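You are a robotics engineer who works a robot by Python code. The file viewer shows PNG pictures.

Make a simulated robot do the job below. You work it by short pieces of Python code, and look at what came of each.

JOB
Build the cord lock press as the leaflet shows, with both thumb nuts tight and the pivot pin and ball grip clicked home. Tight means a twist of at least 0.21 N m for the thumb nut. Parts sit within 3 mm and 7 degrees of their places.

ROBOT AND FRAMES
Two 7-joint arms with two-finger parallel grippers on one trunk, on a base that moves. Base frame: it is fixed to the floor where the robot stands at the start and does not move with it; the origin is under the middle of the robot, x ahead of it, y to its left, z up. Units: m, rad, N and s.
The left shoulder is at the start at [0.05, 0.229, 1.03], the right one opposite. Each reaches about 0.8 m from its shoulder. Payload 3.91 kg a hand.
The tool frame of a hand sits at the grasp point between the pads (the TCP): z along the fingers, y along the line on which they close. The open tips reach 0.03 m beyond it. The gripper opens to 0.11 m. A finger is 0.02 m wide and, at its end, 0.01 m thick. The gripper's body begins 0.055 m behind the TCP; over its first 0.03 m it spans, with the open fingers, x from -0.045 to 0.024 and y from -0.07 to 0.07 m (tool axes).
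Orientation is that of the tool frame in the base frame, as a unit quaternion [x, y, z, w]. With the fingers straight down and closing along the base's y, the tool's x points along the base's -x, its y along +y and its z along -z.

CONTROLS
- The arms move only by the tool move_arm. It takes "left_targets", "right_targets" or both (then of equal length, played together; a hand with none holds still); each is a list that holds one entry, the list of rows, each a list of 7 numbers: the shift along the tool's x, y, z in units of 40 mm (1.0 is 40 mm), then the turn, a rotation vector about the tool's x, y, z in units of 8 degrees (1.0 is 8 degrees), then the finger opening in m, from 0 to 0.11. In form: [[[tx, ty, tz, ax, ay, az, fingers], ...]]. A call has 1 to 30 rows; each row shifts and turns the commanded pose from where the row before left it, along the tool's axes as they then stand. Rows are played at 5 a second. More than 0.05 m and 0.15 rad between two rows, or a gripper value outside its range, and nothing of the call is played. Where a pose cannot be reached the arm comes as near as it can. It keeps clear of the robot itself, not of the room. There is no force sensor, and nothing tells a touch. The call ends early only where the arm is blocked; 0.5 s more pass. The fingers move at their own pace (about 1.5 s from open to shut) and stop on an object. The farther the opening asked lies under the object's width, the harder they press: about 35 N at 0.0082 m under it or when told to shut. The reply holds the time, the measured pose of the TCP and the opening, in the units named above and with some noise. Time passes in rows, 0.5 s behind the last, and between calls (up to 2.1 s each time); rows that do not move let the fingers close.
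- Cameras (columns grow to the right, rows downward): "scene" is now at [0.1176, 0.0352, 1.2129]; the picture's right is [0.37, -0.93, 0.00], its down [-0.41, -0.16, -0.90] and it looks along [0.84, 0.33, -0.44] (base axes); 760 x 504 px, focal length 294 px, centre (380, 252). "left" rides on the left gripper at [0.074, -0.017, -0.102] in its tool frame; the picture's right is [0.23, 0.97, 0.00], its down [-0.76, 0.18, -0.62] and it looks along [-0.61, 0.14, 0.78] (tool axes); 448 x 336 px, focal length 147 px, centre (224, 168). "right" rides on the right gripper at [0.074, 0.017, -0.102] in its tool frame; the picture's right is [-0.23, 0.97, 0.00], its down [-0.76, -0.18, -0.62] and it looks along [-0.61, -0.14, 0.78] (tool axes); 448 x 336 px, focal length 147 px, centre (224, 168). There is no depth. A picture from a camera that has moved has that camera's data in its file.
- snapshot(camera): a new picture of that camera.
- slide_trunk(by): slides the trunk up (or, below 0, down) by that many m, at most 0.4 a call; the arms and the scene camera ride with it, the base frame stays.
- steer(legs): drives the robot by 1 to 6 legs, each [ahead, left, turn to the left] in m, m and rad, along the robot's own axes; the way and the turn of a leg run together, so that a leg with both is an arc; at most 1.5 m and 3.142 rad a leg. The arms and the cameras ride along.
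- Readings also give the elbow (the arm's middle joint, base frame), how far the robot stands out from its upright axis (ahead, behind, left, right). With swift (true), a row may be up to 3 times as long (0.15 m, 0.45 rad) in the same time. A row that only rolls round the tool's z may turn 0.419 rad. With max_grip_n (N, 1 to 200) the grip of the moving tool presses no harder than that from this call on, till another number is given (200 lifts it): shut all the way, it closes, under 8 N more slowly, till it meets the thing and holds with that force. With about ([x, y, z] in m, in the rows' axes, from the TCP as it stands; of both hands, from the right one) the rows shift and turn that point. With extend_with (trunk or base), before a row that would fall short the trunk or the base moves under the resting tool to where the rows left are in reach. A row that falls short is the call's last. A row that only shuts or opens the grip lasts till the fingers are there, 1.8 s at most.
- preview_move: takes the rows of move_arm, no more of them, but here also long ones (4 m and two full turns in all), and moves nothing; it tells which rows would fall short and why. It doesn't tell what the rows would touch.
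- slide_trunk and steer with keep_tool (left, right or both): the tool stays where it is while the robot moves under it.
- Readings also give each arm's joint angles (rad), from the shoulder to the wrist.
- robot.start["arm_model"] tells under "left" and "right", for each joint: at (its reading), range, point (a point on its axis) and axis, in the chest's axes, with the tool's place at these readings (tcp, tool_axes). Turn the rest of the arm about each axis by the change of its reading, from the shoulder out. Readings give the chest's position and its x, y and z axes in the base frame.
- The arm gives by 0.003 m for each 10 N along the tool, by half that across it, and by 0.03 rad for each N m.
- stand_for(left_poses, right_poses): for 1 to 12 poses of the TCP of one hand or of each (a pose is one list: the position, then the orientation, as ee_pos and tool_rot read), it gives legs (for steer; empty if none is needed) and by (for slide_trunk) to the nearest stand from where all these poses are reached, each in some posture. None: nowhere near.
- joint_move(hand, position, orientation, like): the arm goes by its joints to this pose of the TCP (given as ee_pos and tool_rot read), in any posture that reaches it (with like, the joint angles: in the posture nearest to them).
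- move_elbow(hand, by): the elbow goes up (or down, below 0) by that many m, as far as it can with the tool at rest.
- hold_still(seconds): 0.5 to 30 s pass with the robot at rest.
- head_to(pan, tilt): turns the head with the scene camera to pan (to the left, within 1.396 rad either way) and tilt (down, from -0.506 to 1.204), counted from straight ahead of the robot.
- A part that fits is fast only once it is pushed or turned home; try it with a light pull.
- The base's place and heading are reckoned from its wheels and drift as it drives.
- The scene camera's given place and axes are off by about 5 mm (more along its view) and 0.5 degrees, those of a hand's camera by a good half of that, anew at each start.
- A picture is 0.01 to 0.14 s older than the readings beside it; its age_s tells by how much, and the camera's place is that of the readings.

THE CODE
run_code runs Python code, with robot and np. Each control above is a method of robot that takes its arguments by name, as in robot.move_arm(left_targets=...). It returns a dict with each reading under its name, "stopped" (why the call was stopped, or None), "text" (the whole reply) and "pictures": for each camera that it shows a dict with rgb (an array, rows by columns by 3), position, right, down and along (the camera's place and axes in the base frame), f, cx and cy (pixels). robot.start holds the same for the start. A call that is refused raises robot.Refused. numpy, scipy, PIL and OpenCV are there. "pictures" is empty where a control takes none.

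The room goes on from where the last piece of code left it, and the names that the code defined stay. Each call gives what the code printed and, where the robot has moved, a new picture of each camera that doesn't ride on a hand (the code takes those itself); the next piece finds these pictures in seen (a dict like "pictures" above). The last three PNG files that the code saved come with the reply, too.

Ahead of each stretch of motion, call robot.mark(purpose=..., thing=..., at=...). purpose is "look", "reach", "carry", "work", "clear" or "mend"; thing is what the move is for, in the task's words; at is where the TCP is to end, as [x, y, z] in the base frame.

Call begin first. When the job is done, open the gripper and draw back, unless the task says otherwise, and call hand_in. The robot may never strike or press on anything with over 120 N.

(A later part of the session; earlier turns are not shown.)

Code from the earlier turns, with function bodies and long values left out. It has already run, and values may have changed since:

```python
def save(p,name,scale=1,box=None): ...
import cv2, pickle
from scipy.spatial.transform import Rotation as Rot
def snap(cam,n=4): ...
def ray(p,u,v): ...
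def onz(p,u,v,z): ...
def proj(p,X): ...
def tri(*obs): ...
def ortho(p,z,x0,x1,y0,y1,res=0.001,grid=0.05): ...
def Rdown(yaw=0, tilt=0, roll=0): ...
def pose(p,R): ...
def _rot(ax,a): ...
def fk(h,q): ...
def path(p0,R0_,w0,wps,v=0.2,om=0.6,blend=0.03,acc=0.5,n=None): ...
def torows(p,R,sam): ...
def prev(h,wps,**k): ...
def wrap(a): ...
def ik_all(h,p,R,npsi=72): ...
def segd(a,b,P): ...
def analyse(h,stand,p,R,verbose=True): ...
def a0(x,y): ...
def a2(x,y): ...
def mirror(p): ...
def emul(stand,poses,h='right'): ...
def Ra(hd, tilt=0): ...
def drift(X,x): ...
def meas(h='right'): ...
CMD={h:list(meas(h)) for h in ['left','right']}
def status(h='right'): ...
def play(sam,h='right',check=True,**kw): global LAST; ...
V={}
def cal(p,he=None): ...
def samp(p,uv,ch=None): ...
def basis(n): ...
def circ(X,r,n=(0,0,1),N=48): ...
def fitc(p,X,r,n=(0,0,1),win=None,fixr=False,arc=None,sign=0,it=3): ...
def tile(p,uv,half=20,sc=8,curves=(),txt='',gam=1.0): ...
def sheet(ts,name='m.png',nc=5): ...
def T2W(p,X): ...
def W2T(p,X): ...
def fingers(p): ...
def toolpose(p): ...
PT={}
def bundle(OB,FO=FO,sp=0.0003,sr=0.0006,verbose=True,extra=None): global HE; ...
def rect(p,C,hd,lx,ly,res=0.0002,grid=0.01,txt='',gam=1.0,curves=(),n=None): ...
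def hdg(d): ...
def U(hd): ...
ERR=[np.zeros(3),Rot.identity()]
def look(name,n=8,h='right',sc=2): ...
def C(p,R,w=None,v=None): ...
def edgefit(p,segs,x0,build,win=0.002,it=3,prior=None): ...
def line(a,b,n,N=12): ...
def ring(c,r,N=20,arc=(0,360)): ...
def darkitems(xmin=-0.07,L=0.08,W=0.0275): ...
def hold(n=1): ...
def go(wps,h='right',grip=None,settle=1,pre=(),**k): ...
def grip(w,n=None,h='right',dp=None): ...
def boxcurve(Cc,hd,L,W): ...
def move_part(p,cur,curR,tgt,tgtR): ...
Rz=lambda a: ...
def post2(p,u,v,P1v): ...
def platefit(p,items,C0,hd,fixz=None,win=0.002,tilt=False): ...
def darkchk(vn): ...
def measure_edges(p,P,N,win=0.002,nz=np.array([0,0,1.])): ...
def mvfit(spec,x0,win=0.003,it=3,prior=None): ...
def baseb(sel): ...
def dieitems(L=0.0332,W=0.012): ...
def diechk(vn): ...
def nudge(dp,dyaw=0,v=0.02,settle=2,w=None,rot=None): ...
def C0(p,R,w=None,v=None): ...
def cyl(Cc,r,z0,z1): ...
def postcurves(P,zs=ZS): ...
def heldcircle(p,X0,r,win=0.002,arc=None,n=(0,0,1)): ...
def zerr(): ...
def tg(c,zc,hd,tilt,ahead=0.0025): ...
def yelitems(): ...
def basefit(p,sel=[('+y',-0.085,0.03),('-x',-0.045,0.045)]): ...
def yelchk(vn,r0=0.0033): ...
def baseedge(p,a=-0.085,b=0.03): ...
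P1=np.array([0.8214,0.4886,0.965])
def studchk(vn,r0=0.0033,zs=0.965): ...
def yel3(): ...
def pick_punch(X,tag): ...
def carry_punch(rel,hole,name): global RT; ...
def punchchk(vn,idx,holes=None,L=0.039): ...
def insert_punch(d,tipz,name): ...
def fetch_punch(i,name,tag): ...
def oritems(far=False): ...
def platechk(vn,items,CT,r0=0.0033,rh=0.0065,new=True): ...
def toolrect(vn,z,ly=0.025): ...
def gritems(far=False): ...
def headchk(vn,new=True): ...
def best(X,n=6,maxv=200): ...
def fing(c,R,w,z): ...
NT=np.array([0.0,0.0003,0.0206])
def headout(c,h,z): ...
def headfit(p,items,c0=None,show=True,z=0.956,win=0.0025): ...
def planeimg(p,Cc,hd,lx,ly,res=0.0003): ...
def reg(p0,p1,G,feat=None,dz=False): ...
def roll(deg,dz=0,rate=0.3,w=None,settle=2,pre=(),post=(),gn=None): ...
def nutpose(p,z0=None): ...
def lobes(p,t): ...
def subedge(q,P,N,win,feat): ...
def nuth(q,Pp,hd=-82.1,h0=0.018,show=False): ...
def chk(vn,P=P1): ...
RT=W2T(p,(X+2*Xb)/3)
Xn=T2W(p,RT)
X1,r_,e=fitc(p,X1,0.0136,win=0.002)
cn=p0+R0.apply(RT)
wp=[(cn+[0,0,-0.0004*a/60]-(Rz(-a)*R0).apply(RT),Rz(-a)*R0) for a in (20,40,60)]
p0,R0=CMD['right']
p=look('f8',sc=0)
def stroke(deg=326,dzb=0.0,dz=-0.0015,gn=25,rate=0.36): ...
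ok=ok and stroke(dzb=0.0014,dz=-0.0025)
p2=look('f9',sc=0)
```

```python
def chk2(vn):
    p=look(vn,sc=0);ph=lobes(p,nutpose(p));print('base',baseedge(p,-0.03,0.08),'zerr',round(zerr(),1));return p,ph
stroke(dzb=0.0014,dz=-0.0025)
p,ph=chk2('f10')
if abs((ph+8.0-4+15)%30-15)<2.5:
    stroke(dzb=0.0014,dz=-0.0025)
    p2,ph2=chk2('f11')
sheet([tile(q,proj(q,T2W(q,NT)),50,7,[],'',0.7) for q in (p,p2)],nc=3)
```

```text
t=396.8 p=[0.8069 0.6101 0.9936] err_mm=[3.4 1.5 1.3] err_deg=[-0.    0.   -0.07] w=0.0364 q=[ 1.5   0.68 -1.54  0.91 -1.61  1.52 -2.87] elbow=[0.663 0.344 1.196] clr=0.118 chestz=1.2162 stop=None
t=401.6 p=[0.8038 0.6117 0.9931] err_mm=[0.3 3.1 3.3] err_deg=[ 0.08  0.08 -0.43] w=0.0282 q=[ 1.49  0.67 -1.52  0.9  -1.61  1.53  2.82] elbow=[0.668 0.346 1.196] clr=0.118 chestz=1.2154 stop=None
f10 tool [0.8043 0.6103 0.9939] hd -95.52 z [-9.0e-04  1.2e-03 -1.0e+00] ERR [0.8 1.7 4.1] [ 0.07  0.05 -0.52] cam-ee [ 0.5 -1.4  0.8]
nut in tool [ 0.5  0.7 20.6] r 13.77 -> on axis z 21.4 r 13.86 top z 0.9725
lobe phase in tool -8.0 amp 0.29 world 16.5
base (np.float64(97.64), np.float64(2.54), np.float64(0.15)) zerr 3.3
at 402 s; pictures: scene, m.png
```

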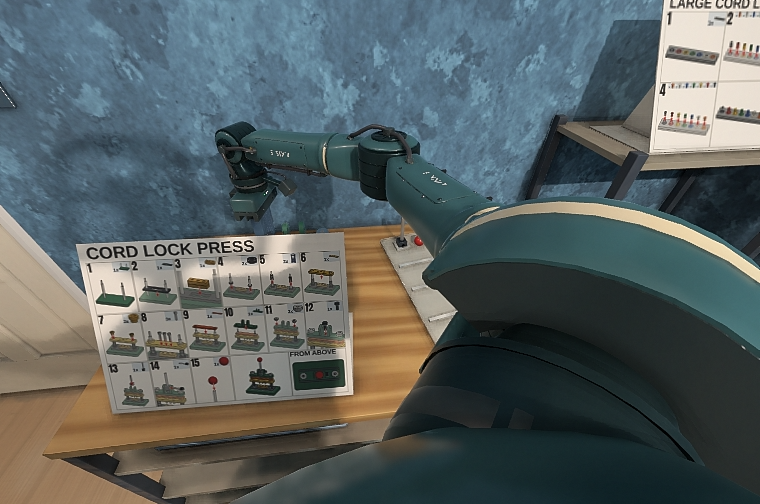

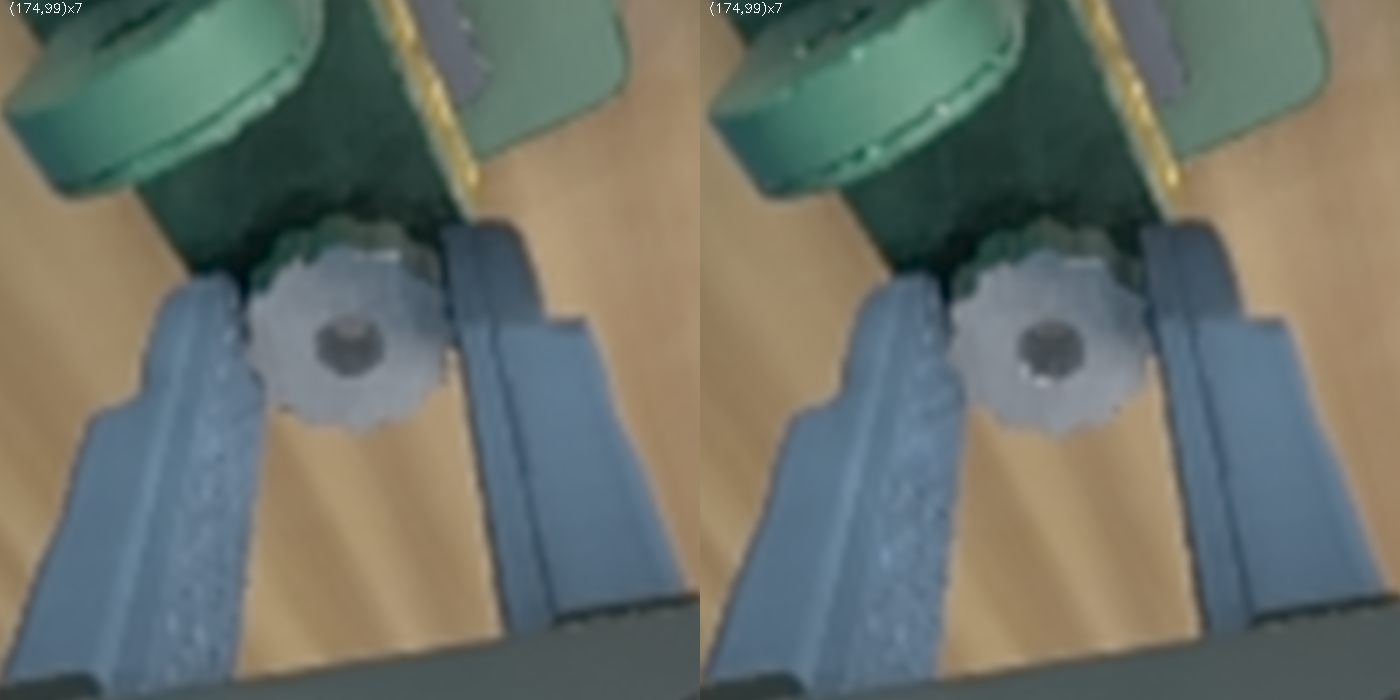

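```python
stroke(dzb=0.0014,dz=-0.0025)
p2,ph2=chk2('f11')
sheet([tile(q,proj(q,T2W(q,NT)),50,7,[],'',0.7) for q in (p,p2)],nc=3)
```

```text
t=405.7 p=[0.8043 0.6114 0.9934] err_mm=[0.8 2.8 2.2] err_deg=[ 0.05  0.15 -0.07] w=0.0370 q=[ 1.49  0.68 -1.54  0.9  -1.61  1.52 -2.88] elbow=[0.664 0.345 1.2  ] clr=0.120 chestz=1.2173 stop=None
t=410.3 p=[0.8038 0.6119 0.9917] err_mm=[0.3 3.3 3. ] err_deg=[ 0.16 -0.01 -0.35] w=0.0280 q=[ 1.48  0.68 -1.52  0.91 -1.62  1.52  2.82] elbow=[0.663 0.344 1.196] clr=0.117 chestz=1.2179 stop=None
f11 tool [0.8058 0.6112 0.9925] hd -95.48 z [ 0.0022  0.0036 -1.    ] ERR [2.3 2.6 3.8] [ 0.21 -0.13 -0.48] cam-ee [ 2.  -0.7  0.8]
nut in tool [ 0.6  0.7 20.6] r 13.74 -> on axis z 21.6 r 13.86 top z 0.9709
lobe phase in tool -1.4 amp 0.28 world 23.1
base (np.float64(97.61), np.float64(1.14), np.float64(0.16)) zerr 3.0
at 410 s; pictures: scene, m.png
```

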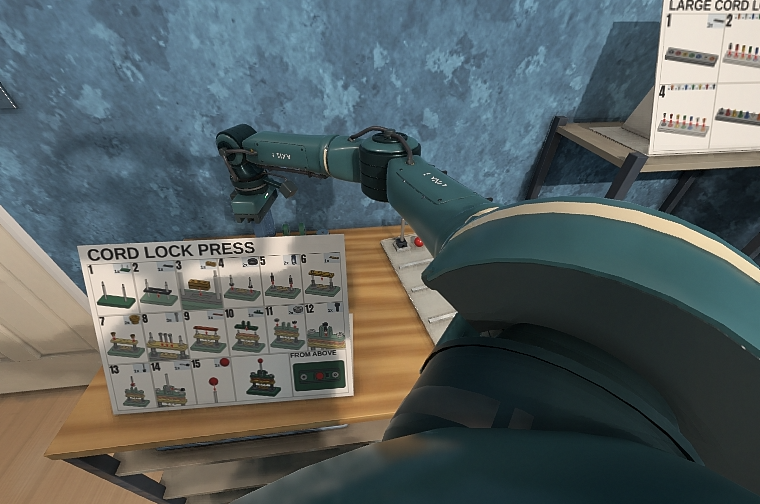

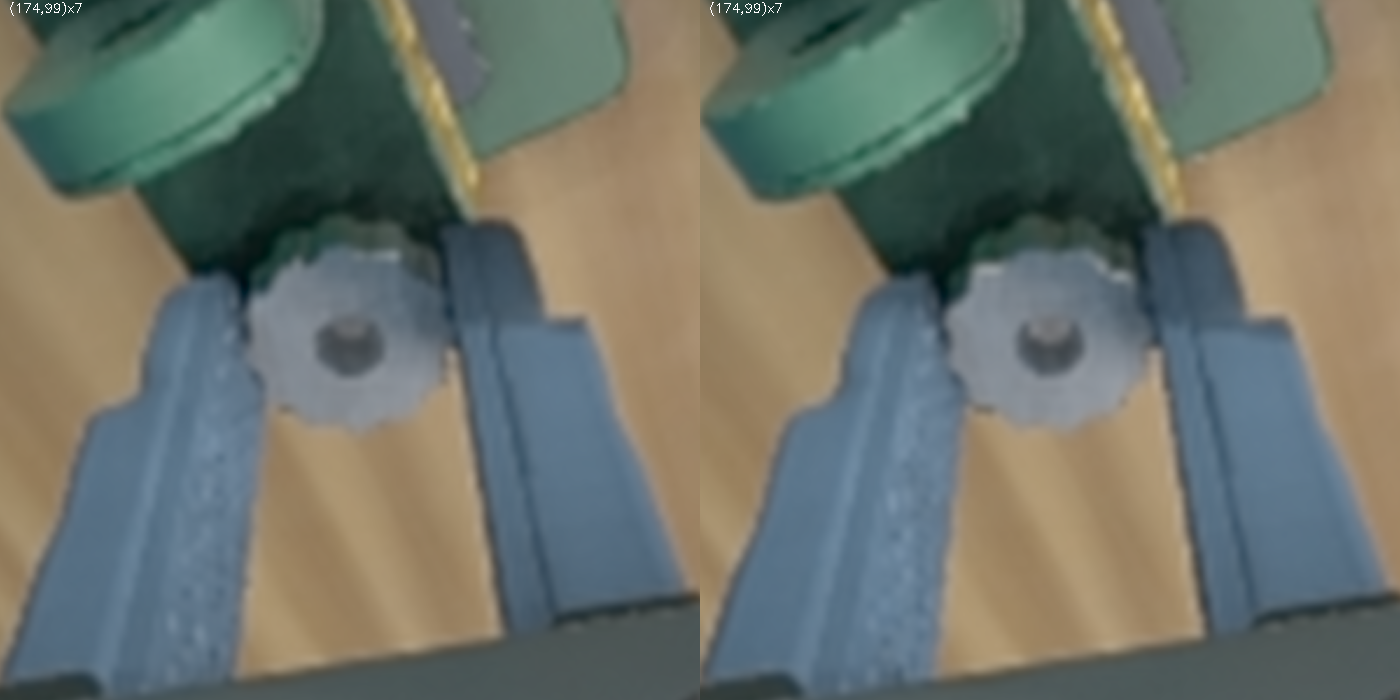

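```python
p0,R0=CMD['right']
roll(-326,dz=0.002,rate=0.41,pre=[(p0,R0,0.037)],settle=0)
grip(0.0,200)
p=look('f12',sc=0);ph0=lobes(p,nutpose(p));T=[tile(p,proj(p,T2W(p,NT)),32,7,[],'start',0.7)]
tot=0
for i in range(3):
    roll(105 if i<2 else 75,dz=-0.0012 if i<2 else 0,rate=0.26,settle=0);tot+=105
    p=look('f13_%d'%i,sc=0);ph=lobes(p,nutpose(p));T.append(tile(p,proj(p,T2W(p,NT)),32,7,[],str(tot),0.7))
    d=(ph-ph0+15)%30-15;wz=np.degrees(ERR[1].as_rotvec()[2]);print('slip',round(d,1),'windup',round(wz,2),baseedge(p,-0.03,0.08))
    if abs(d)>4 or wz>0.35: break
    ph0=ph
sheet(T,nc=4)
```

```text
t=414.3 p=[0.8042 0.6116 0.9912] err_mm=[0.7 3.  0.5] err_deg=[-0.1   0.21 -0.33] w=0.0373 q=[ 1.48  0.67 -1.52  0.9  -1.62  1.52 -2.88] elbow=[0.666 0.346 1.198] clr=0.119 chestz=1.2179 stop=None
t=415.1 p=[0.8043 0.6118 0.9924] err_mm=[0.8 3.2 1.7] err_deg=[-0.15  0.31 -0.33] w=0.0278 q=[ 1.48  0.67 -1.52  0.9  -1.62  1.52 -2.88] elbow=[0.666 0.346 1.198] clr=0.119 chestz=1.2179 stop=None
f12 tool [0.8046 0.612  0.9926] hd -129.16 z [-0.0025 -0.0028 -1.    ] ERR [1.1 3.4 1.9] [-0.16  0.15 -0.16] cam-ee [0.3 0.2 0.2]
nut in tool [ 0.4  0.7 20.6] r 13.64 -> on axis z 21.2 r 13.71 top z 0.9714
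lobe phase in tool -0.1 amp 0.34 world 20.7
t=417.4 p=[0.8058 0.6094 0.9913] err_mm=[2.3 0.8 1.8] err_deg=[-0.36  0.05 -0.36] w=0.0271 q=[ 1.49  0.67 -1.54  0.9  -1.61  1.52 -1.04] elbow=[0.666 0.347 1.198] clr=0.119 chestz=1.2181 stop=None
f13_0 tool [0.8052 0.6108 0.9922] hd 125.62 z [-4.0e-04 -7.6e-03 -1.0e+00] ERR [1.7 2.2 2.7] [-0.43  0.02 -0.39] cam-ee [-0.6  1.4  0.9]
nut in tool [ 2.1  0.2 20.6] r 13.87 -> on axis z 24.4 r 14.3 top z 0.9679
lobe phase in tool -13.5 amp 0.39 world 22.1
slip -13.4 windup -0.39 (np.float64(97.91), np.float64(1.2), np.float64(0.17))
at 417 s; pictures: scene, m.png
```

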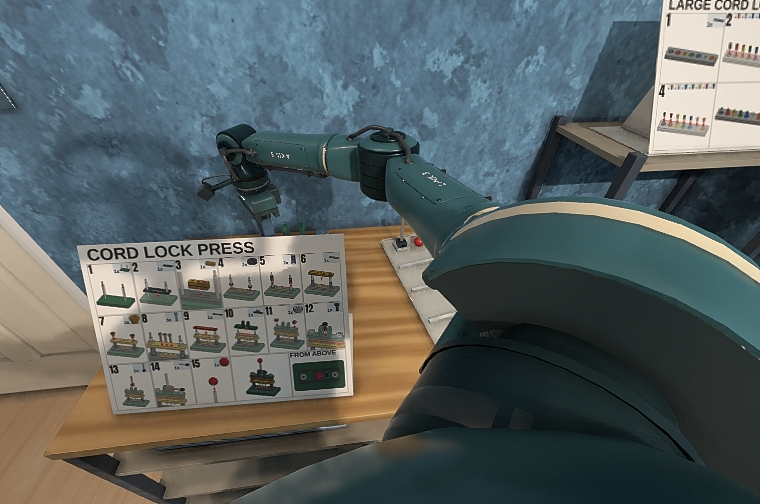

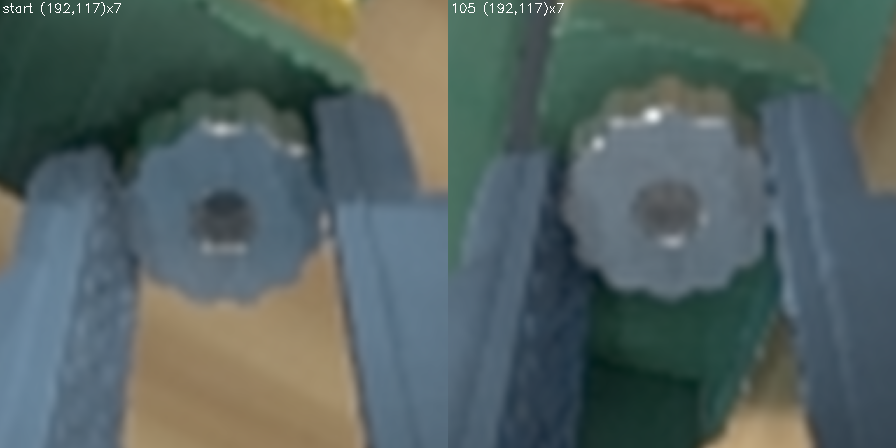

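```python
roll(9,dz=0,settle=0)
p=look('f14',sc=0);ph2=lobes(p,nutpose(p));T.append(tile(p,proj(p,T2W(p,NT)),32,7,[],'114',0.7));print(baseedge(p,-0.03,0.08))
sheet(T,nc=4)
```

```text
t=418.1 p=[0.8042 0.6112 0.9914] err_mm=[0.7 2.6 1.9] err_deg=[-0.2   0.12 -0.09] w=0.0276 q=[ 1.49  0.67 -1.54  0.9  -1.61  1.52 -0.89] elbow=[0.666 0.346 1.2  ] clr=0.120 chestz=1.2181 stop=None
f14 tool [0.805  0.6105 0.9932] hd 116.93 z [-0.0032 -0.0038 -1.    ] ERR [1.5 1.9 3.7] [-0.22  0.18 -0.07] cam-ee [ 0.8 -0.7  1.8]
nut in tool [ 1.2 -0.  20.6] r 13.92 -> on axis z 22.6 r 14.16 top z 0.9706
lobe phase in tool -8.3 amp 0.45 world 18.7
(np.float64(97.75), np.float64(1.06), np.float64(0.15))
at 418 s; pictures: scene, m.png
```

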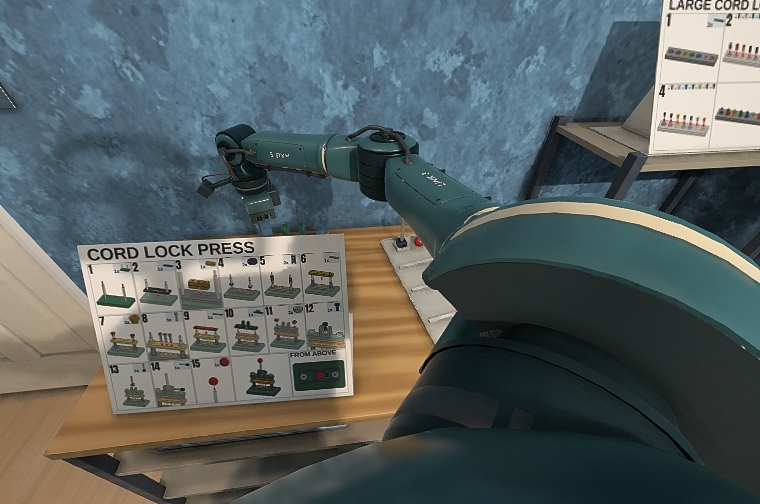

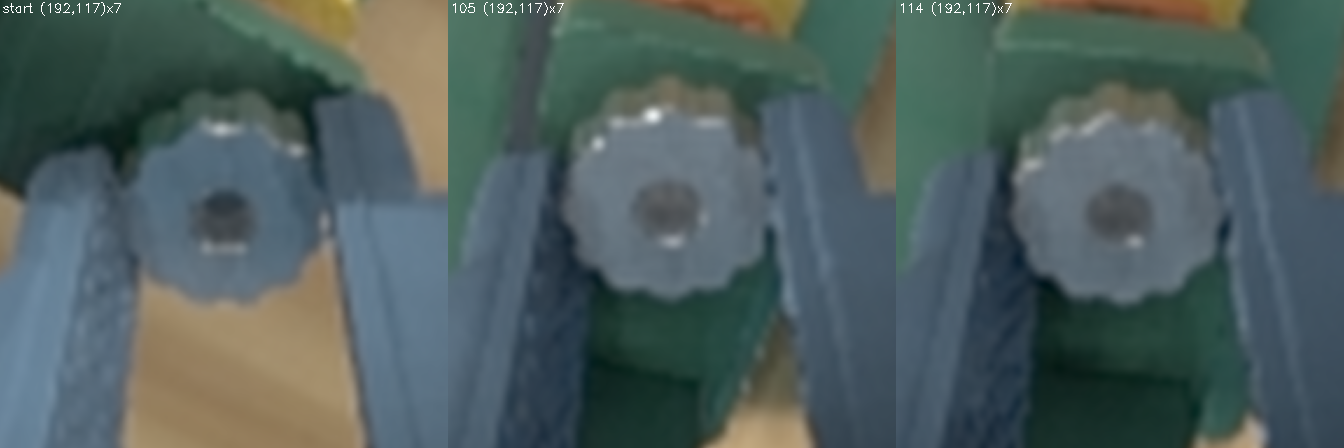

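```python
for i,a in enumerate((12,18,12,18)):
    roll(a,dz=0,rate=0.12,settle=0)
    p=look('f15_%d'%i,sc=0);ph2=lobes(p,nutpose(p));print(baseedge(p,-0.03,0.08))
    wz=np.degrees(ERR[1].as_rotvec()[2])
    if wz>0.3: break
```

```text
t=418.8 p=[0.8041 0.6113 0.9914] err_mm=[0.6 2.7 1.9] err_deg=[-0.27  0.21 -0.46] w=0.0280 q=[ 1.49  0.67 -1.54  0.9  -1.61  1.52 -0.68] elbow=[0.666 0.346 1.2  ] clr=0.120 chestz=1.2181 stop=None
f15_0 tool [0.8055 0.6107 0.9917] hd 104.57 z [-0.0045 -0.0033 -1.    ] ERR [2.  2.1 2.2] [-0.19  0.26 -0.43] cam-ee [ 1.4 -0.6  0.3]
nut in tool [ 1.  -0.  20.6] r 14.08 -> on axis z 22.4 r 14.29 top z 0.9693
lobe phase in tool 3.8 amp 0.38 world 18.4
(np.float64(96.38), np.float64(1.09), np.float64(1.04))
t=419.8 p=[0.8051 0.612  0.9907] err_mm=[1.6 3.4 1.2] err_deg=[-0.4   0.25  0.57] w=0.0276 q=[ 1.49  0.66 -1.53  0.89 -1.61  1.53 -0.38] elbow=[0.663 0.348 1.196] clr=0.116 chestz=1.2181 stop=None
f15_1 tool [0.8052 0.6117 0.992 ] hd 87.58 z [-0.0049 -0.0045 -1.    ] ERR [1.7 3.1 2.5] [-0.26  0.28  0.58] cam-ee [ 0.1 -0.3  1.3]
nut in tool [-0.1  0.1 20.6] r 13.92 -> on axis z 20.4 r 13.9 top z 0.9716
lobe phase in tool -10.4 amp 0.48 world 17.2
(np.float64(98.08), np.float64(-0.87), np.float64(1.51))
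at 420 s; pictures: scene
```

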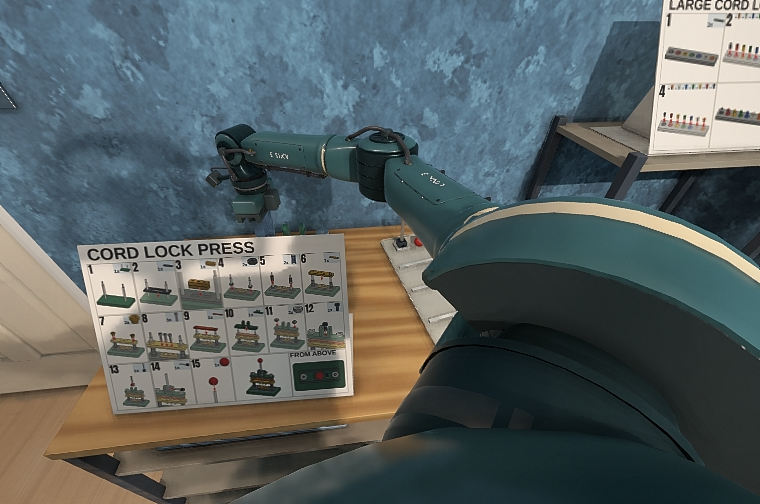

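```python
PL=np.array([0.749,0.072,0.862]);PN=np.array([0.7947,0.086,0.883]);LV=np.array([0.94,0.30,0.87])
print({k:np.round(v,4) for k,v in PT.items()})
for X in (PL,PN,LV): print(best(X,40,215))
```

```text
{'darkF': array([0.6942, 0.2171, 0.8423]), 'orF': array([0.7171, 0.139 , 0.8399]), 'yelN': array([0.7548, 0.2415, 0.8464]), 'y1': array([0.795 , 0.2534, 0.8464]), 'y2': array([0.8142, 0.2592, 0.846 ]), 'y3': array([0.833 , 0.2651, 0.8459]), 'yelF': array([0.8736, 0.277 , 0.8467]), 'P1': array([0.8216, 0.4887, 0.9643]), 'grF': array([0.8989, 0.1969, 0.8466]), 'ringF': array([1.011 , 0.0818, 0.8355]), 'bushF': array([0.9674, 0.0862, 0.8449]), 'nutF': array([0.9953, 0.1407, 0.8416]), 'nutN': array([ 0.744 , -0.    ,  0.8392]), 'bushN': array([ 0.6644, -0.0173,  0.8435]), 'ball': array([0.9524, 0.2314, 0.8385]), 'pu3': array([0.7022, 0.0575, 0.8654]), 'pu2': array([0.6616, 0.0457, 0.865 ]), 'pu1': array([0.6209, 0.0338, 0.8646]), 'pin': array([0.7947, 0.086 , 0.8816])}
[(0.105, 'a2', 69, 159, [159.0, 71.0]), (0.105, 'a3', 69, 159, [159.0, 70.0]), (0.131, 'a1', 75, 164, [178.0, 70.0]), (0.152, 'k2', 55, 71, [170.0, 145.0]), (0.155, 'o1', 68, -69, [306.0, 19.0]), (0.16, 'r2', 37, 129, [270.0, 201.0]), (0.169, 'l2', 47, 53, [127.0, 144.0]), (0.18, 'k1', 61, 73, [181.0, 132.0]), (0.195, 'l1', 54, 56, [145.0, 133.0]), (0.196, 'n2', 40, 44, [84.0, 145.0]), (0.198, 'g2', 32, 68, [127.0, 202.0]), (0.205, 'r1', 51, 129, [260.0, 165.0]), (0.214, 'e2', 37, 158, [270.0, 202.0]), (0.217, 'n1', 46, 44, [104.0, 129.0]), (0.224, 'g1', 41, 68, [143.0, 176.0]), (0.256, 'y2', 24, -126, [378.0, 212.0]), (0.259, 'q1', 40, -145, [289.0, 185.0]), (0.26, 'e1', 33, 162, [280.0, 210.0]), (0.276, 'y1', 31, -125, [354.0, 189.0]), (0.322, 't1', 48, -134, [265.0, 170.0]), (0.602, 'b1', 33, -86, [57.0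, 159.0])]
[(0.16, 'k2', 41, 53, [107.0, 157.0]), (0.175, 'e2', 38, 145, [242.0, 204.0]), (0.182, 'k1', 49, 54, [130.0, 140.0]), (0.183, 'r1', 49, 108, [225.0, 176.0]), (0.187, 'l2', 33, 43, [57.0, 156.0]), (0.207, 'l1', 41, 45, [90.0, 142.0]), (0.212, 'q1', 44, -139, [296.0, 171.0]), (0.214, 'y2', 22, -117, [420.0, 201.0]), (0.218, 'e1', 34, 153, [259.0, 212.0]), (0.234, 'y1', 31, -117, [381.0, 173.0]), (0.236, 'n1', 35, 38, [43.0, 138.0]), (0.239, 'g1', 32, 57, [97.0, 187.0]), (0.281, 't1', 52, -126, [275.0, 157.0]), (0.584, 'b1', 32, -81, [71.0, 174.0])]
[(0.231, 'f1', 37, 112, [89.0, 200.0]), (0.233, 'v2', 33, 85, [47.0, 121.0]), (0.251, 'v1', 39, 85, [81.0, 124.0]), (0.26, 'u2', 30, 70, [30.0, 59.0]), (0.274, 'u1', 36, 71, [68.0, 77.0]), (0.319, 'a10', 44, -40, [67.0, 100.0]), (0.322, 'a6', 45, -40, [70.0, 100.0]), (0.325, 'a5', 46, -40, [72.0, 98.0]), (0.334, 'h3', 51, -60, [348.0, 213.0]), (0.345, 'v3', 53, -60, [343.0, 210.0]), (0.354, 'a4', 50, -41, [88.0, 91.0]), (0.368, 'a11', 37, -60, [240.0, 206.0]), (0.372, 'b2', 41, -59, [281.0, 185.0]), (0.479, 'b1', 42, -51, [169.0, 184.0])]
at 420 s; pictures: none, as the robot has not moved
```

```python
T=[]
for k,hf in (('a2',36),('r2',24),('n2',30),('g2',22),('k2',26),('e2',20)):
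    q=cal(V[k]);T.append(tile(q,proj(q,PL-[0,0,0.008]),hf,int(240/hf),[circ(PL,0.01),circ(np.r_[PL[:2],0.8405],0.005)],k,0.6))
sheet(T,nc=3)
T=[]
for k,hf in (('k2',40),('e2',26),('l2',48),('q1',24),('y2',40),('g1',30)):
    q=cal(V[k]);T.append(tile(q,proj(q,PN-[0,0,0.018]),hf,int(240/hf),[circ(PN,0.009),circ(np.r_[PN[:2],0.8405],0.004)],k,0.6))
n=max(t.shape[0] for t in T);T=[cv2.copyMakeBorder(t,0,n-t.shape[0],0,n-t.shape[1],0) for t in T]
cv2.imwrite('t.png',np.vstack([np.hstack(T[:3]),np.hstack(T[3:])])[...,::-1])
```

```text
at 420 s; pictures: m.png, t.png
```

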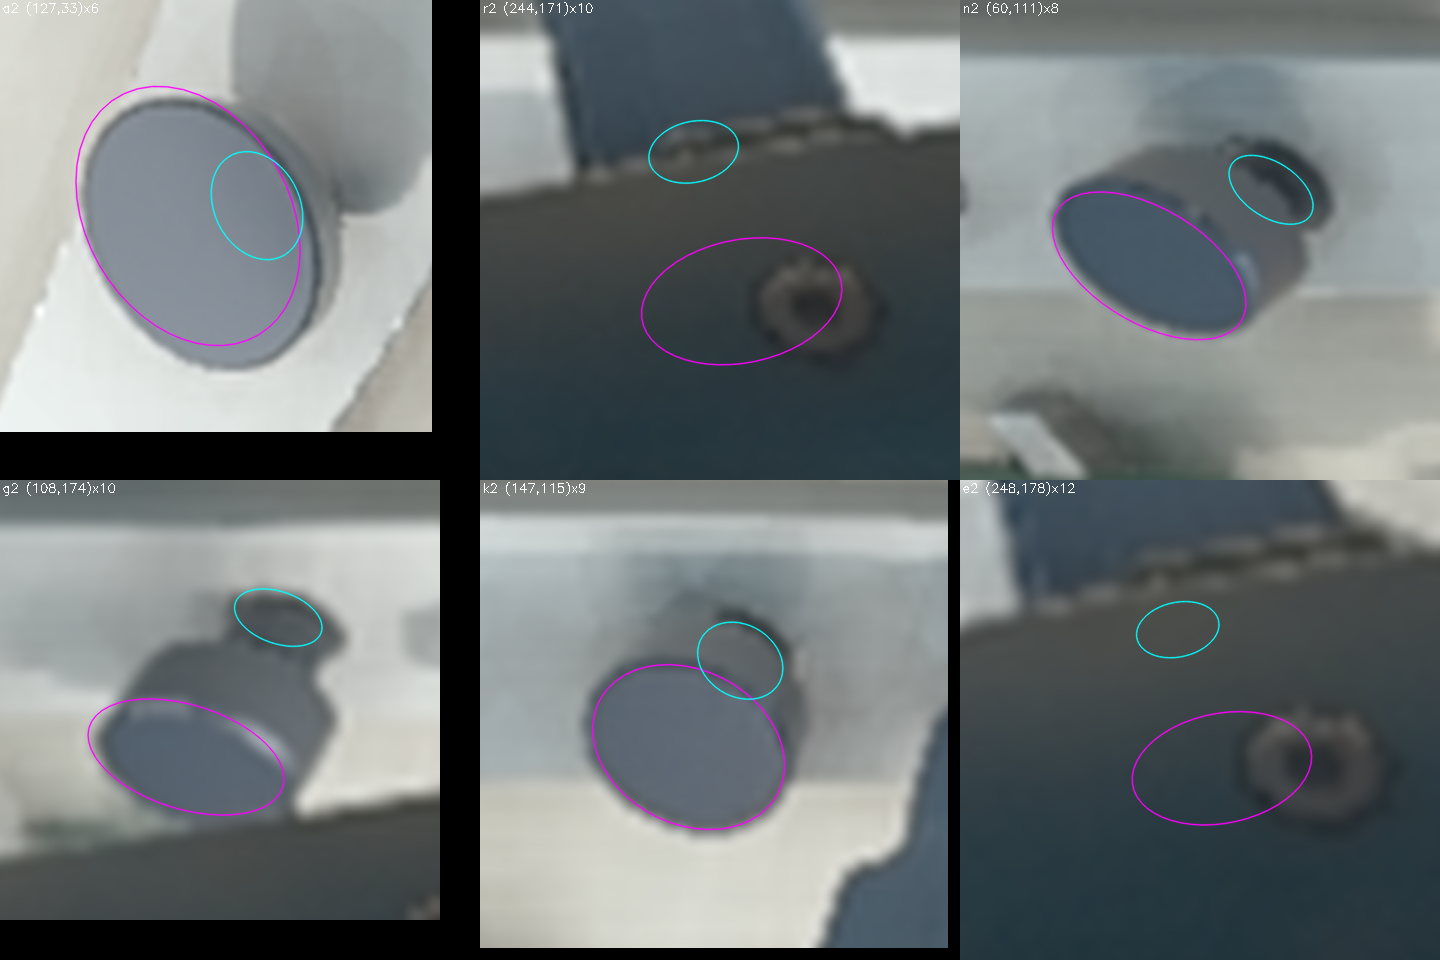

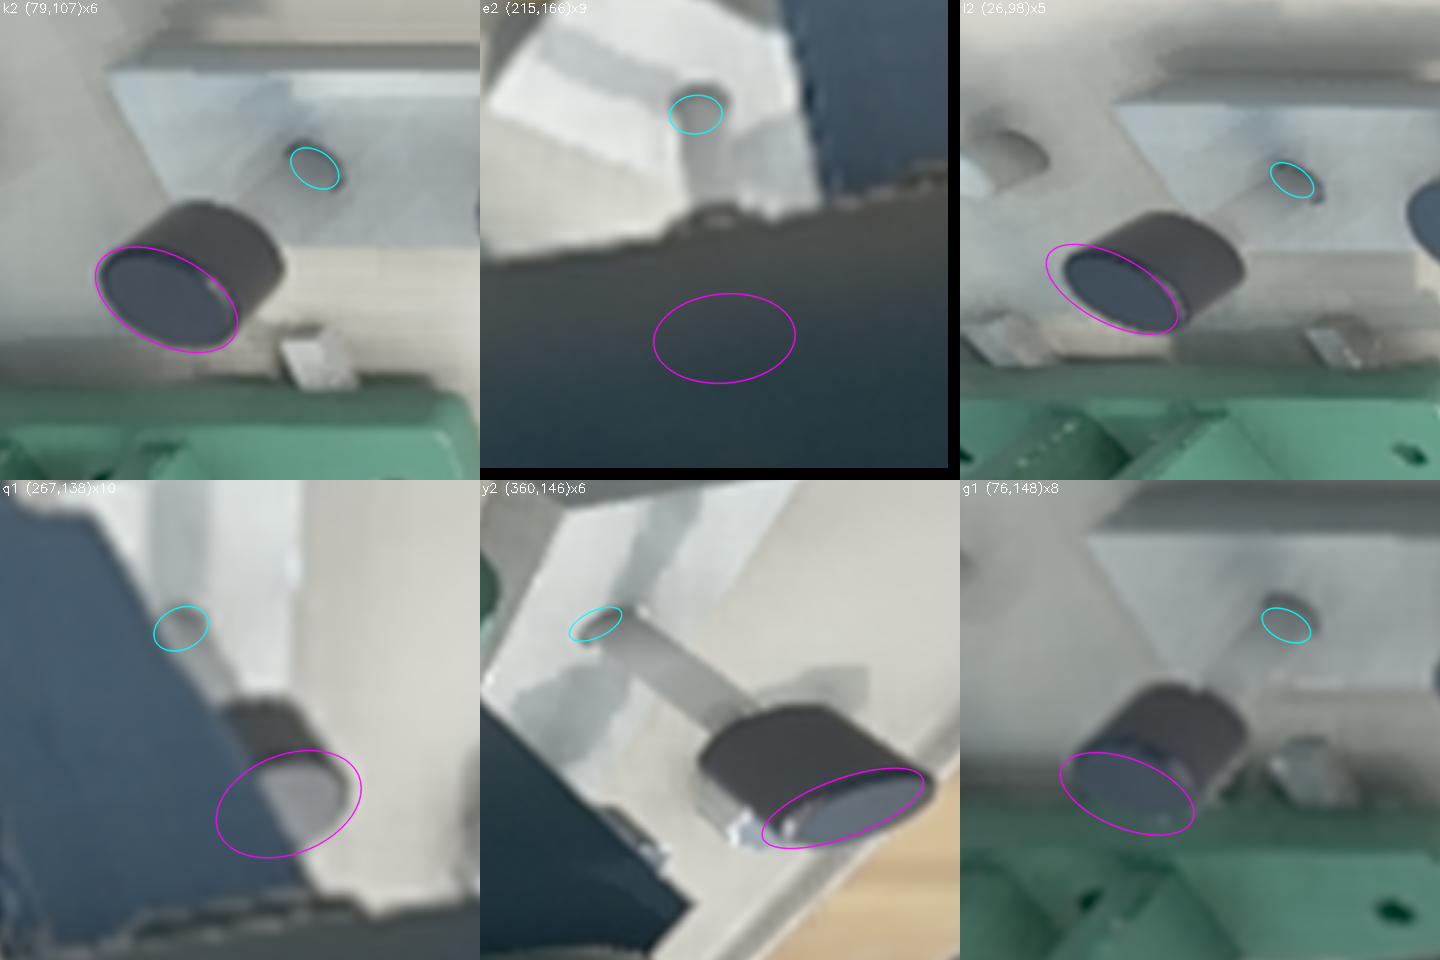

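```python
robot.mark(purpose='clear',thing='thumb nut',at=[0.805,0.611,1.05])
p0,R0=CMD['right']
ok=go([(p0+[0,0,0.062],R0,0.038,0.12)],pre=[(p0,R0,0.037)],settle=0)
PL=np.array([0.7497,0.0712,0.862])
hov=np.r_[PL[:2],0.912]-np.array([0.001,0.002,0.003])
if ok:
    robot.mark(purpose='reach',thing='plunger',at=hov.tolist())
    ok=go([([0.805,0.42,1.06],Ra(86),0.036),([0.76,0.14,1.01],Ra(81),0.034),(hov+[0,0,0.035],Ra(80),0.034),(hov,Ra(80),0.034,0.08)],settle=2)
    p=look('p1')
    X,r_,e=fitc(p,PL,0.0105,win=0.003);X,r_,e=fitc(p,X,r_,win=0.0012);print(X,r_,e)
    sheet([tile(p,proj(p,X),24,12,[circ(X,r_),circ(X-[0,0,0.01],r_)],'',0.6)])
```

```text
t=421.4 p=[0.8027 0.6098 1.0547] err_mm=[-0.8  1.2  3.2] err_deg=[ 0.09  0.24 -0.56] w=0.0367 q=[ 1.59  0.69 -1.51  0.92 -1.6   1.64 -0.35] elbow=[0.669 0.342 1.225] clr=0.154 chestz=1.2180 stop=None
t=425.5 p=[0.7465 0.0691 0.9116] err_mm=[-2.2 -0.1  2.6] err_deg=[ 0.18  0.15 -0.14] w=0.0346 q=[ 1.57  2.17 -1.94  1.7  -1.62  1.2  -0.93] elbow=[ 0.489 -0.037  1.21 ] clr=0.369 chestz=1.2180 stop=None
p1 tool [0.746  0.0707 0.9122] hd 79.84 z [-7.e-04  7.e-04 -1.e+00] ERR [-2.7  1.5  3.2] [ 0.04  0.04 -0.16] cam-ee [-0.5  1.6  0.6]
[0.74953995 0.07298643 0.862     ] 0.01091093983178638 0.13355279719337912
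at 426 s; pictures: scene, v.png, m.png
```

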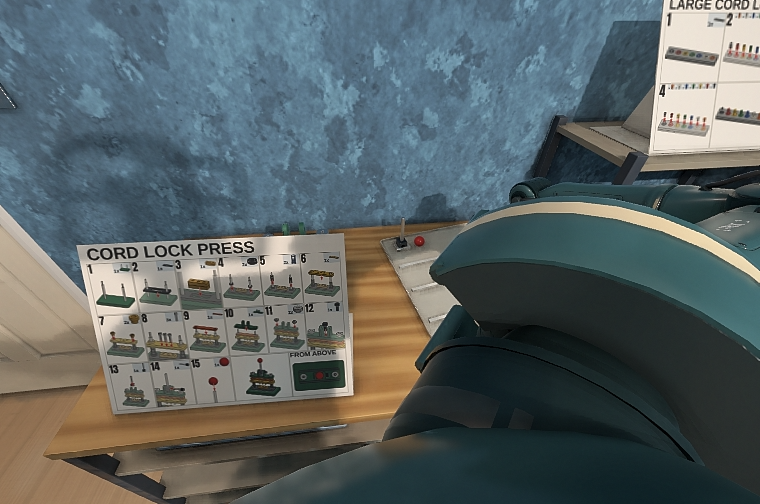

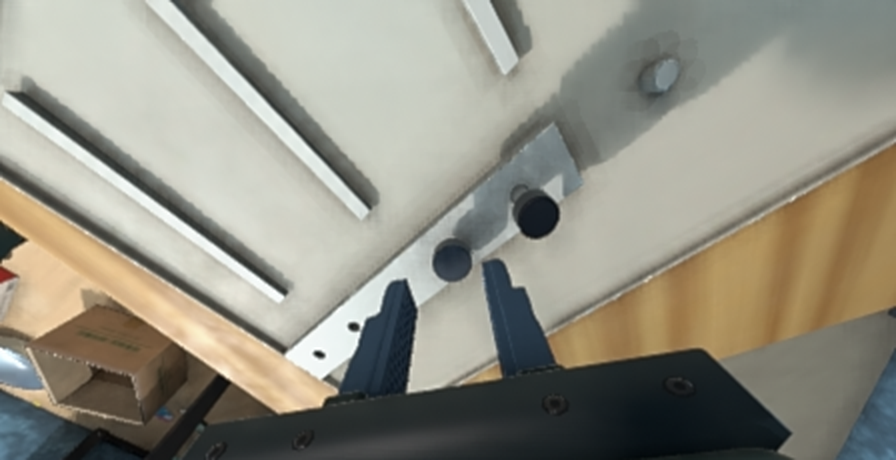

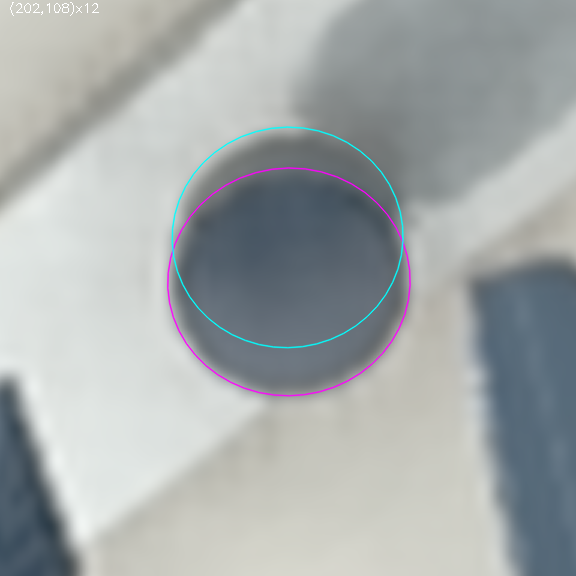

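```python
def tricirc(keys,X0,r,win=0.003,arcw=None):
    obs=[]
    for k in keys:
        q=cal(V[k]);az=hdg(X0-np.array(q['position']))
        X,r_,e=fitc(q,X0,r,win=win,fixr=True,arc=(az-95,az+95));X,r_,e=fitc(q,X,r,win=0.0012,fixr=True,arc=(az-95,az+95));obs.append((q,*proj(q,X)));print(k,X.round(4),round(e,2),round(az))
    return tri(*obs)
print(tricirc(['p1','a1','a2','k2','k1','n2','l2','l1','o1'],np.array([0.7497,0.072,0.862]),0.0108))
print(tricirc(['p1','k2','k1','l2','l1','g1','y2'],np.array([0.7947,0.086,0.8825]),0.008))
```

```text
p1 [0.7495 0.0728 0.862 ] 0.11 -111
a1 [0.7494 0.072  0.862 ] 0.11 163
a2 [0.7488 0.0703 0.862 ] 0.08 159
k2 [0.7491 0.072  0.862 ] 0.13 71
k1 [0.7494 0.071  0.862 ] 0.11 73
n2 [0.7478 0.0705 0.862 ] 0.12 44
l2 [0.7483 0.0726 0.862 ] 0.13 53
l1 [0.7497 0.0713 0.862 ] 0.09 56
o1 [0.749  0.0712 0.862 ] 0.1 -68
(array([0.74908811, 0.0716383 , 0.86153284]), [array([0.1, 0.9]), array([0.2, 0.7]), array([-1.3, -2.8]), array([ 0.2, -0.5]), array([0.3, 0.4]), array([-0.8,  0.5]), array([-0.7, -1.3]), array([0.7, 0.3]), array([-0.9, -0.1])])
p1 [0.7947 0.0852 0.8825] 0.24 -67
k2 [0.7957 0.087  0.8825] 0.25 53
k1 [0.7955 0.0853 0.8825] 0.23 54
l2 [0.7944 0.0872 0.8825] 0.18 43
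l1 [0.7957 0.0861 0.8825] 0.22 45
g1 [0.7942 0.0836 0.8825] 0.19 57
y2 [0.7934 0.0807 0.8825] 0.16 -117
(array([0.79468843, 0.08520114, 0.88334163]), [array([0.2, 0.4]), array([ 0.4, -0.8]), array([0.4, 0.5]), array([-2.3, -1.5]), array([ 0.3, -0.1]), array([-0.6,  1.3]), array([-2.6, -0.4])])
at 426 s; pictures: none, as the robot has not moved
```

```python
PL=np.array([0.7495,0.0725,0.8615]);PN=np.array([0.7947,0.0855,0.8833])
robot.mark(purpose='reach',thing='plunger',at=[PL[0],PL[1],0.883])
cor=np.array([0.0008,0.0003,0])*-1
go([C(np.r_[PL[:2],0.897]+cor,Ra(80),0.032,0.05),C(np.r_[PL[:2],0.8828]+cor,Ra(80),0.032,0.04)],settle=2)
p=look('p2',sc=0)
X,r_,e=fitc(p,PL,0.0108,win=0.003,fixr=True,arc=(165,355));X,r_,e=fitc(p,X,0.0108,win=0.0012,fixr=True,arc=(165,355));t=W2T(p,X);print(X,t*1000)
if abs(t[0])<0.0013 and abs(t[1])<0.002:
    grip(0.010,25)
    p=look('p3',sc=0);X,r_,e=fitc(p,X,0.0108,win=0.002,fixr=True,arc=(165,355));X,r_,e=fitc(p,X,0.0108,win=0.001,fixr=True,arc=(165,355));t=W2T(p,X);print(X,t*1000)
sheet([tile(p,proj(p,X),30,10,[circ(X,r_),circ(X-[0,0,0.008],r_)],'',0.6)])
```

```text
t=426.8 p=[0.7485 0.0746 0.8834] err_mm=[-2.9  3.9  3.8] err_deg=[ 0.22  0.19 -0.3 ] w=0.0316 q=[ 1.6   2.12 -2.04  1.66 -1.63  1.13 -0.92] elbow=[ 0.496 -0.033  1.2  ] clr=0.364 chestz=1.2163 stop=None
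p2 tool [0.749  0.0747 0.884 ] hd 79.85 z [-4.0e-04  2.6e-03 -1.0e+00] ERR [-2.4  4.   4.4] [ 0.19  0.06 -0.31] cam-ee [0.5 0.1 0.6]
[0.74961767 0.07060591 0.8615    ] [-3.99543836  1.33088156 22.52151398]
at 427 s; pictures: scene, m.png
```

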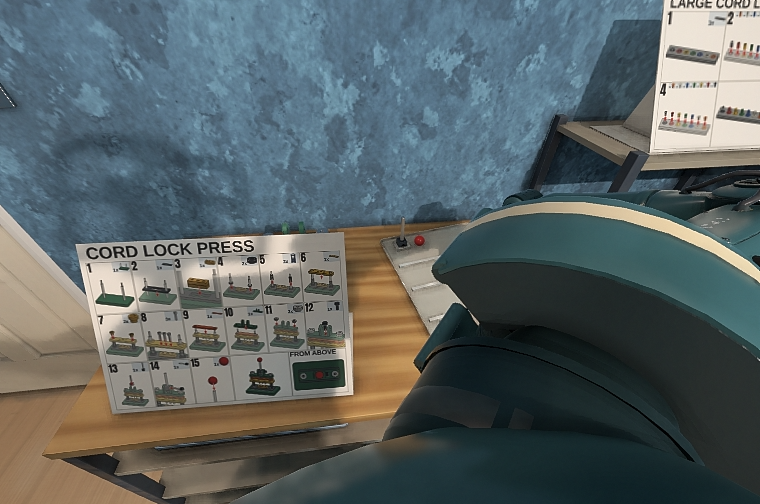

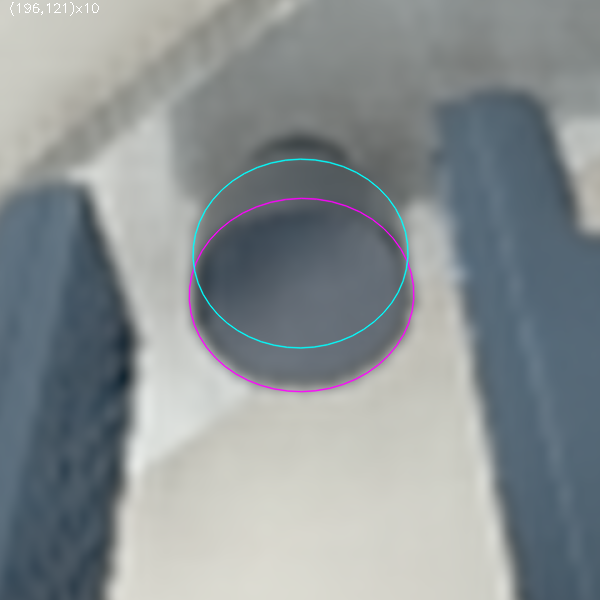

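```python
d=(X-T2W(p,[0,0.0004,0.0225]));d[2]=-0.0008;d[:2]*=0.8;print(d)
nudge(d,v=0.02,settle=1)
p=look('p2b',sc=0)
X,r_,e=fitc(p,X,0.0108,win=0.003,fixr=True,arc=(165,355));X,r_,e=fitc(p,X,0.0108,win=0.0012,fixr=True,arc=(165,355));t=W2T(p,X);print(X,t*1000)
if abs(t[0])<0.0013 and abs(t[1])<0.002:
    grip(0.010,25)
    p=look('p3',sc=0);X,r_,e=fitc(p,X,0.0108,win=0.002,fixr=True,arc=(165,355));X,r_,e=fitc(p,X,0.0108,win=0.001,fixr=True,arc=(165,355));t=W2T(p,X);print(X,t*1000)
sheet([tile(p,proj(p,X),30,10,[circ(X,r_),circ(X-[0,0,0.008],r_)],'',0.6)])
```

```text
[ 0.00016984 -0.0032775  -0.0008    ]
t=427.3 p=[0.7495 0.0704 0.8827] err_mm=[-2.1  3.   3.9] err_deg=[ 0.22  0.19 -0.38] w=0.0316 q=[ 1.6   2.13 -2.04  1.65 -1.62  1.13 -0.93] elbow=[ 0.498 -0.03   1.205] clr=0.368 chestz=1.2163 stop=None
p2b tool [0.7482 0.0719 0.883 ] hd 79.77 z [-0.0017  0.0039 -1.    ] ERR [-3.4  4.5  4.1] [ 0.26  0.13 -0.39] cam-ee [-1.3  1.5  0.3]
[0.74896482 0.07150765 0.8615    ] [-0.31706855  0.88101691 21.47688786]
t=428.3 p=[0.7495 0.0706 0.8828] err_mm=[-2.1  3.2  4. ] err_deg=[-0.28  0.07 -0.3 ] w=0.0208 q=[ 1.6   2.12 -2.04  1.66 -1.63  1.13 -0.92] elbow=[ 0.499 -0.031  1.202] clr=0.367 chestz=1.2163 stop=None
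p3 tool [0.7504 0.0704 0.8835] hd 79.90 z [ 9.0e-04 -3.8e-03 -1.0e+00] ERR [-1.2  3.   4.7] [-0.18 -0.01 -0.25] cam-ee [ 0.9 -0.2  0.7]
[0.75044061 0.07012376 0.8615    ] [-0.22048017  0.03607751 22.04017877]
at 428 s; pictures: scene, m.png
```

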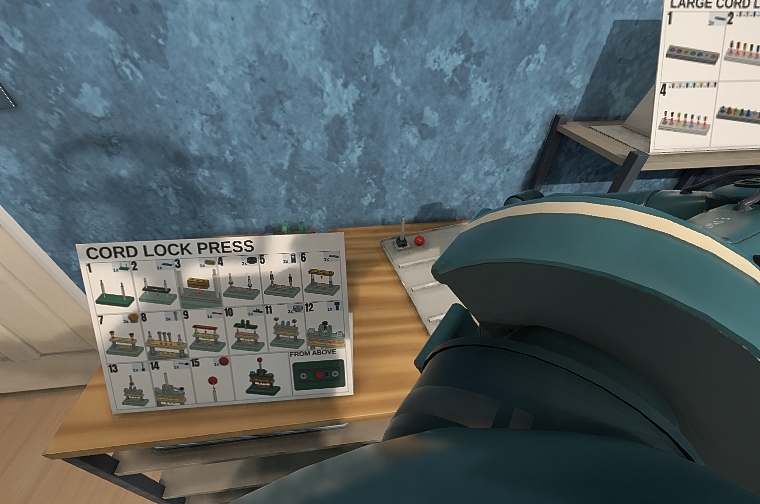

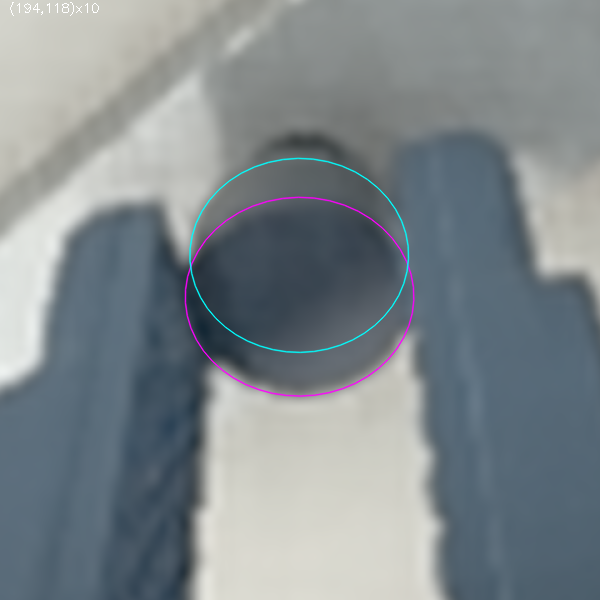

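```python
GP=np.array([-0.0002,0.0002,0.0218])
BH=97.65;BC=np.array([0.8131,0.5501,0.956])
p0,R0=CMD['right'];tgt=np.r_[BC[:2],1.040]-np.array([0.001,0.002,0.002])
robot.mark(purpose='carry',thing='plunger',at=tgt.tolist())
ok=go([(p0+[0,0,0.022],R0,None,0.05),(p0+[0,0,0.07],R0,None,0.15),([0.775,0.22,1.04],Ra(87)),([0.81,0.50,1.085],Ra(BH)),(tgt+[0,0,0.035],Ra(BH),None,0.12),(tgt,Ra(BH),None,0.07)],settle=2)
p=look('p4')
sheet([tile(p,proj(p,T2W(p,GP))+[0,-15],70,7,[],'',0.6)])
```

```text
t=433.0 p=[0.8124 0.5498 1.0387] err_mm=[0.3 1.7 0.7] err_deg=[ 0.06  0.25 -0.43] w=0.0208 q=[ 1.54  0.88 -1.48  1.13 -1.61  1.62 -0.52] elbow=[0.68  0.279 1.214] clr=0.159 chestz=1.2186 stop=None
p4 tool [0.8137 0.5501 1.0402] hd 97.07 z [-0.004   0.0026 -1.    ] ERR [1.6 2.  2.2] [ 0.15  0.23 -0.58] cam-ee [1.3 0.3 1.5]
at 433 s; pictures: scene, v.png, m.png
```

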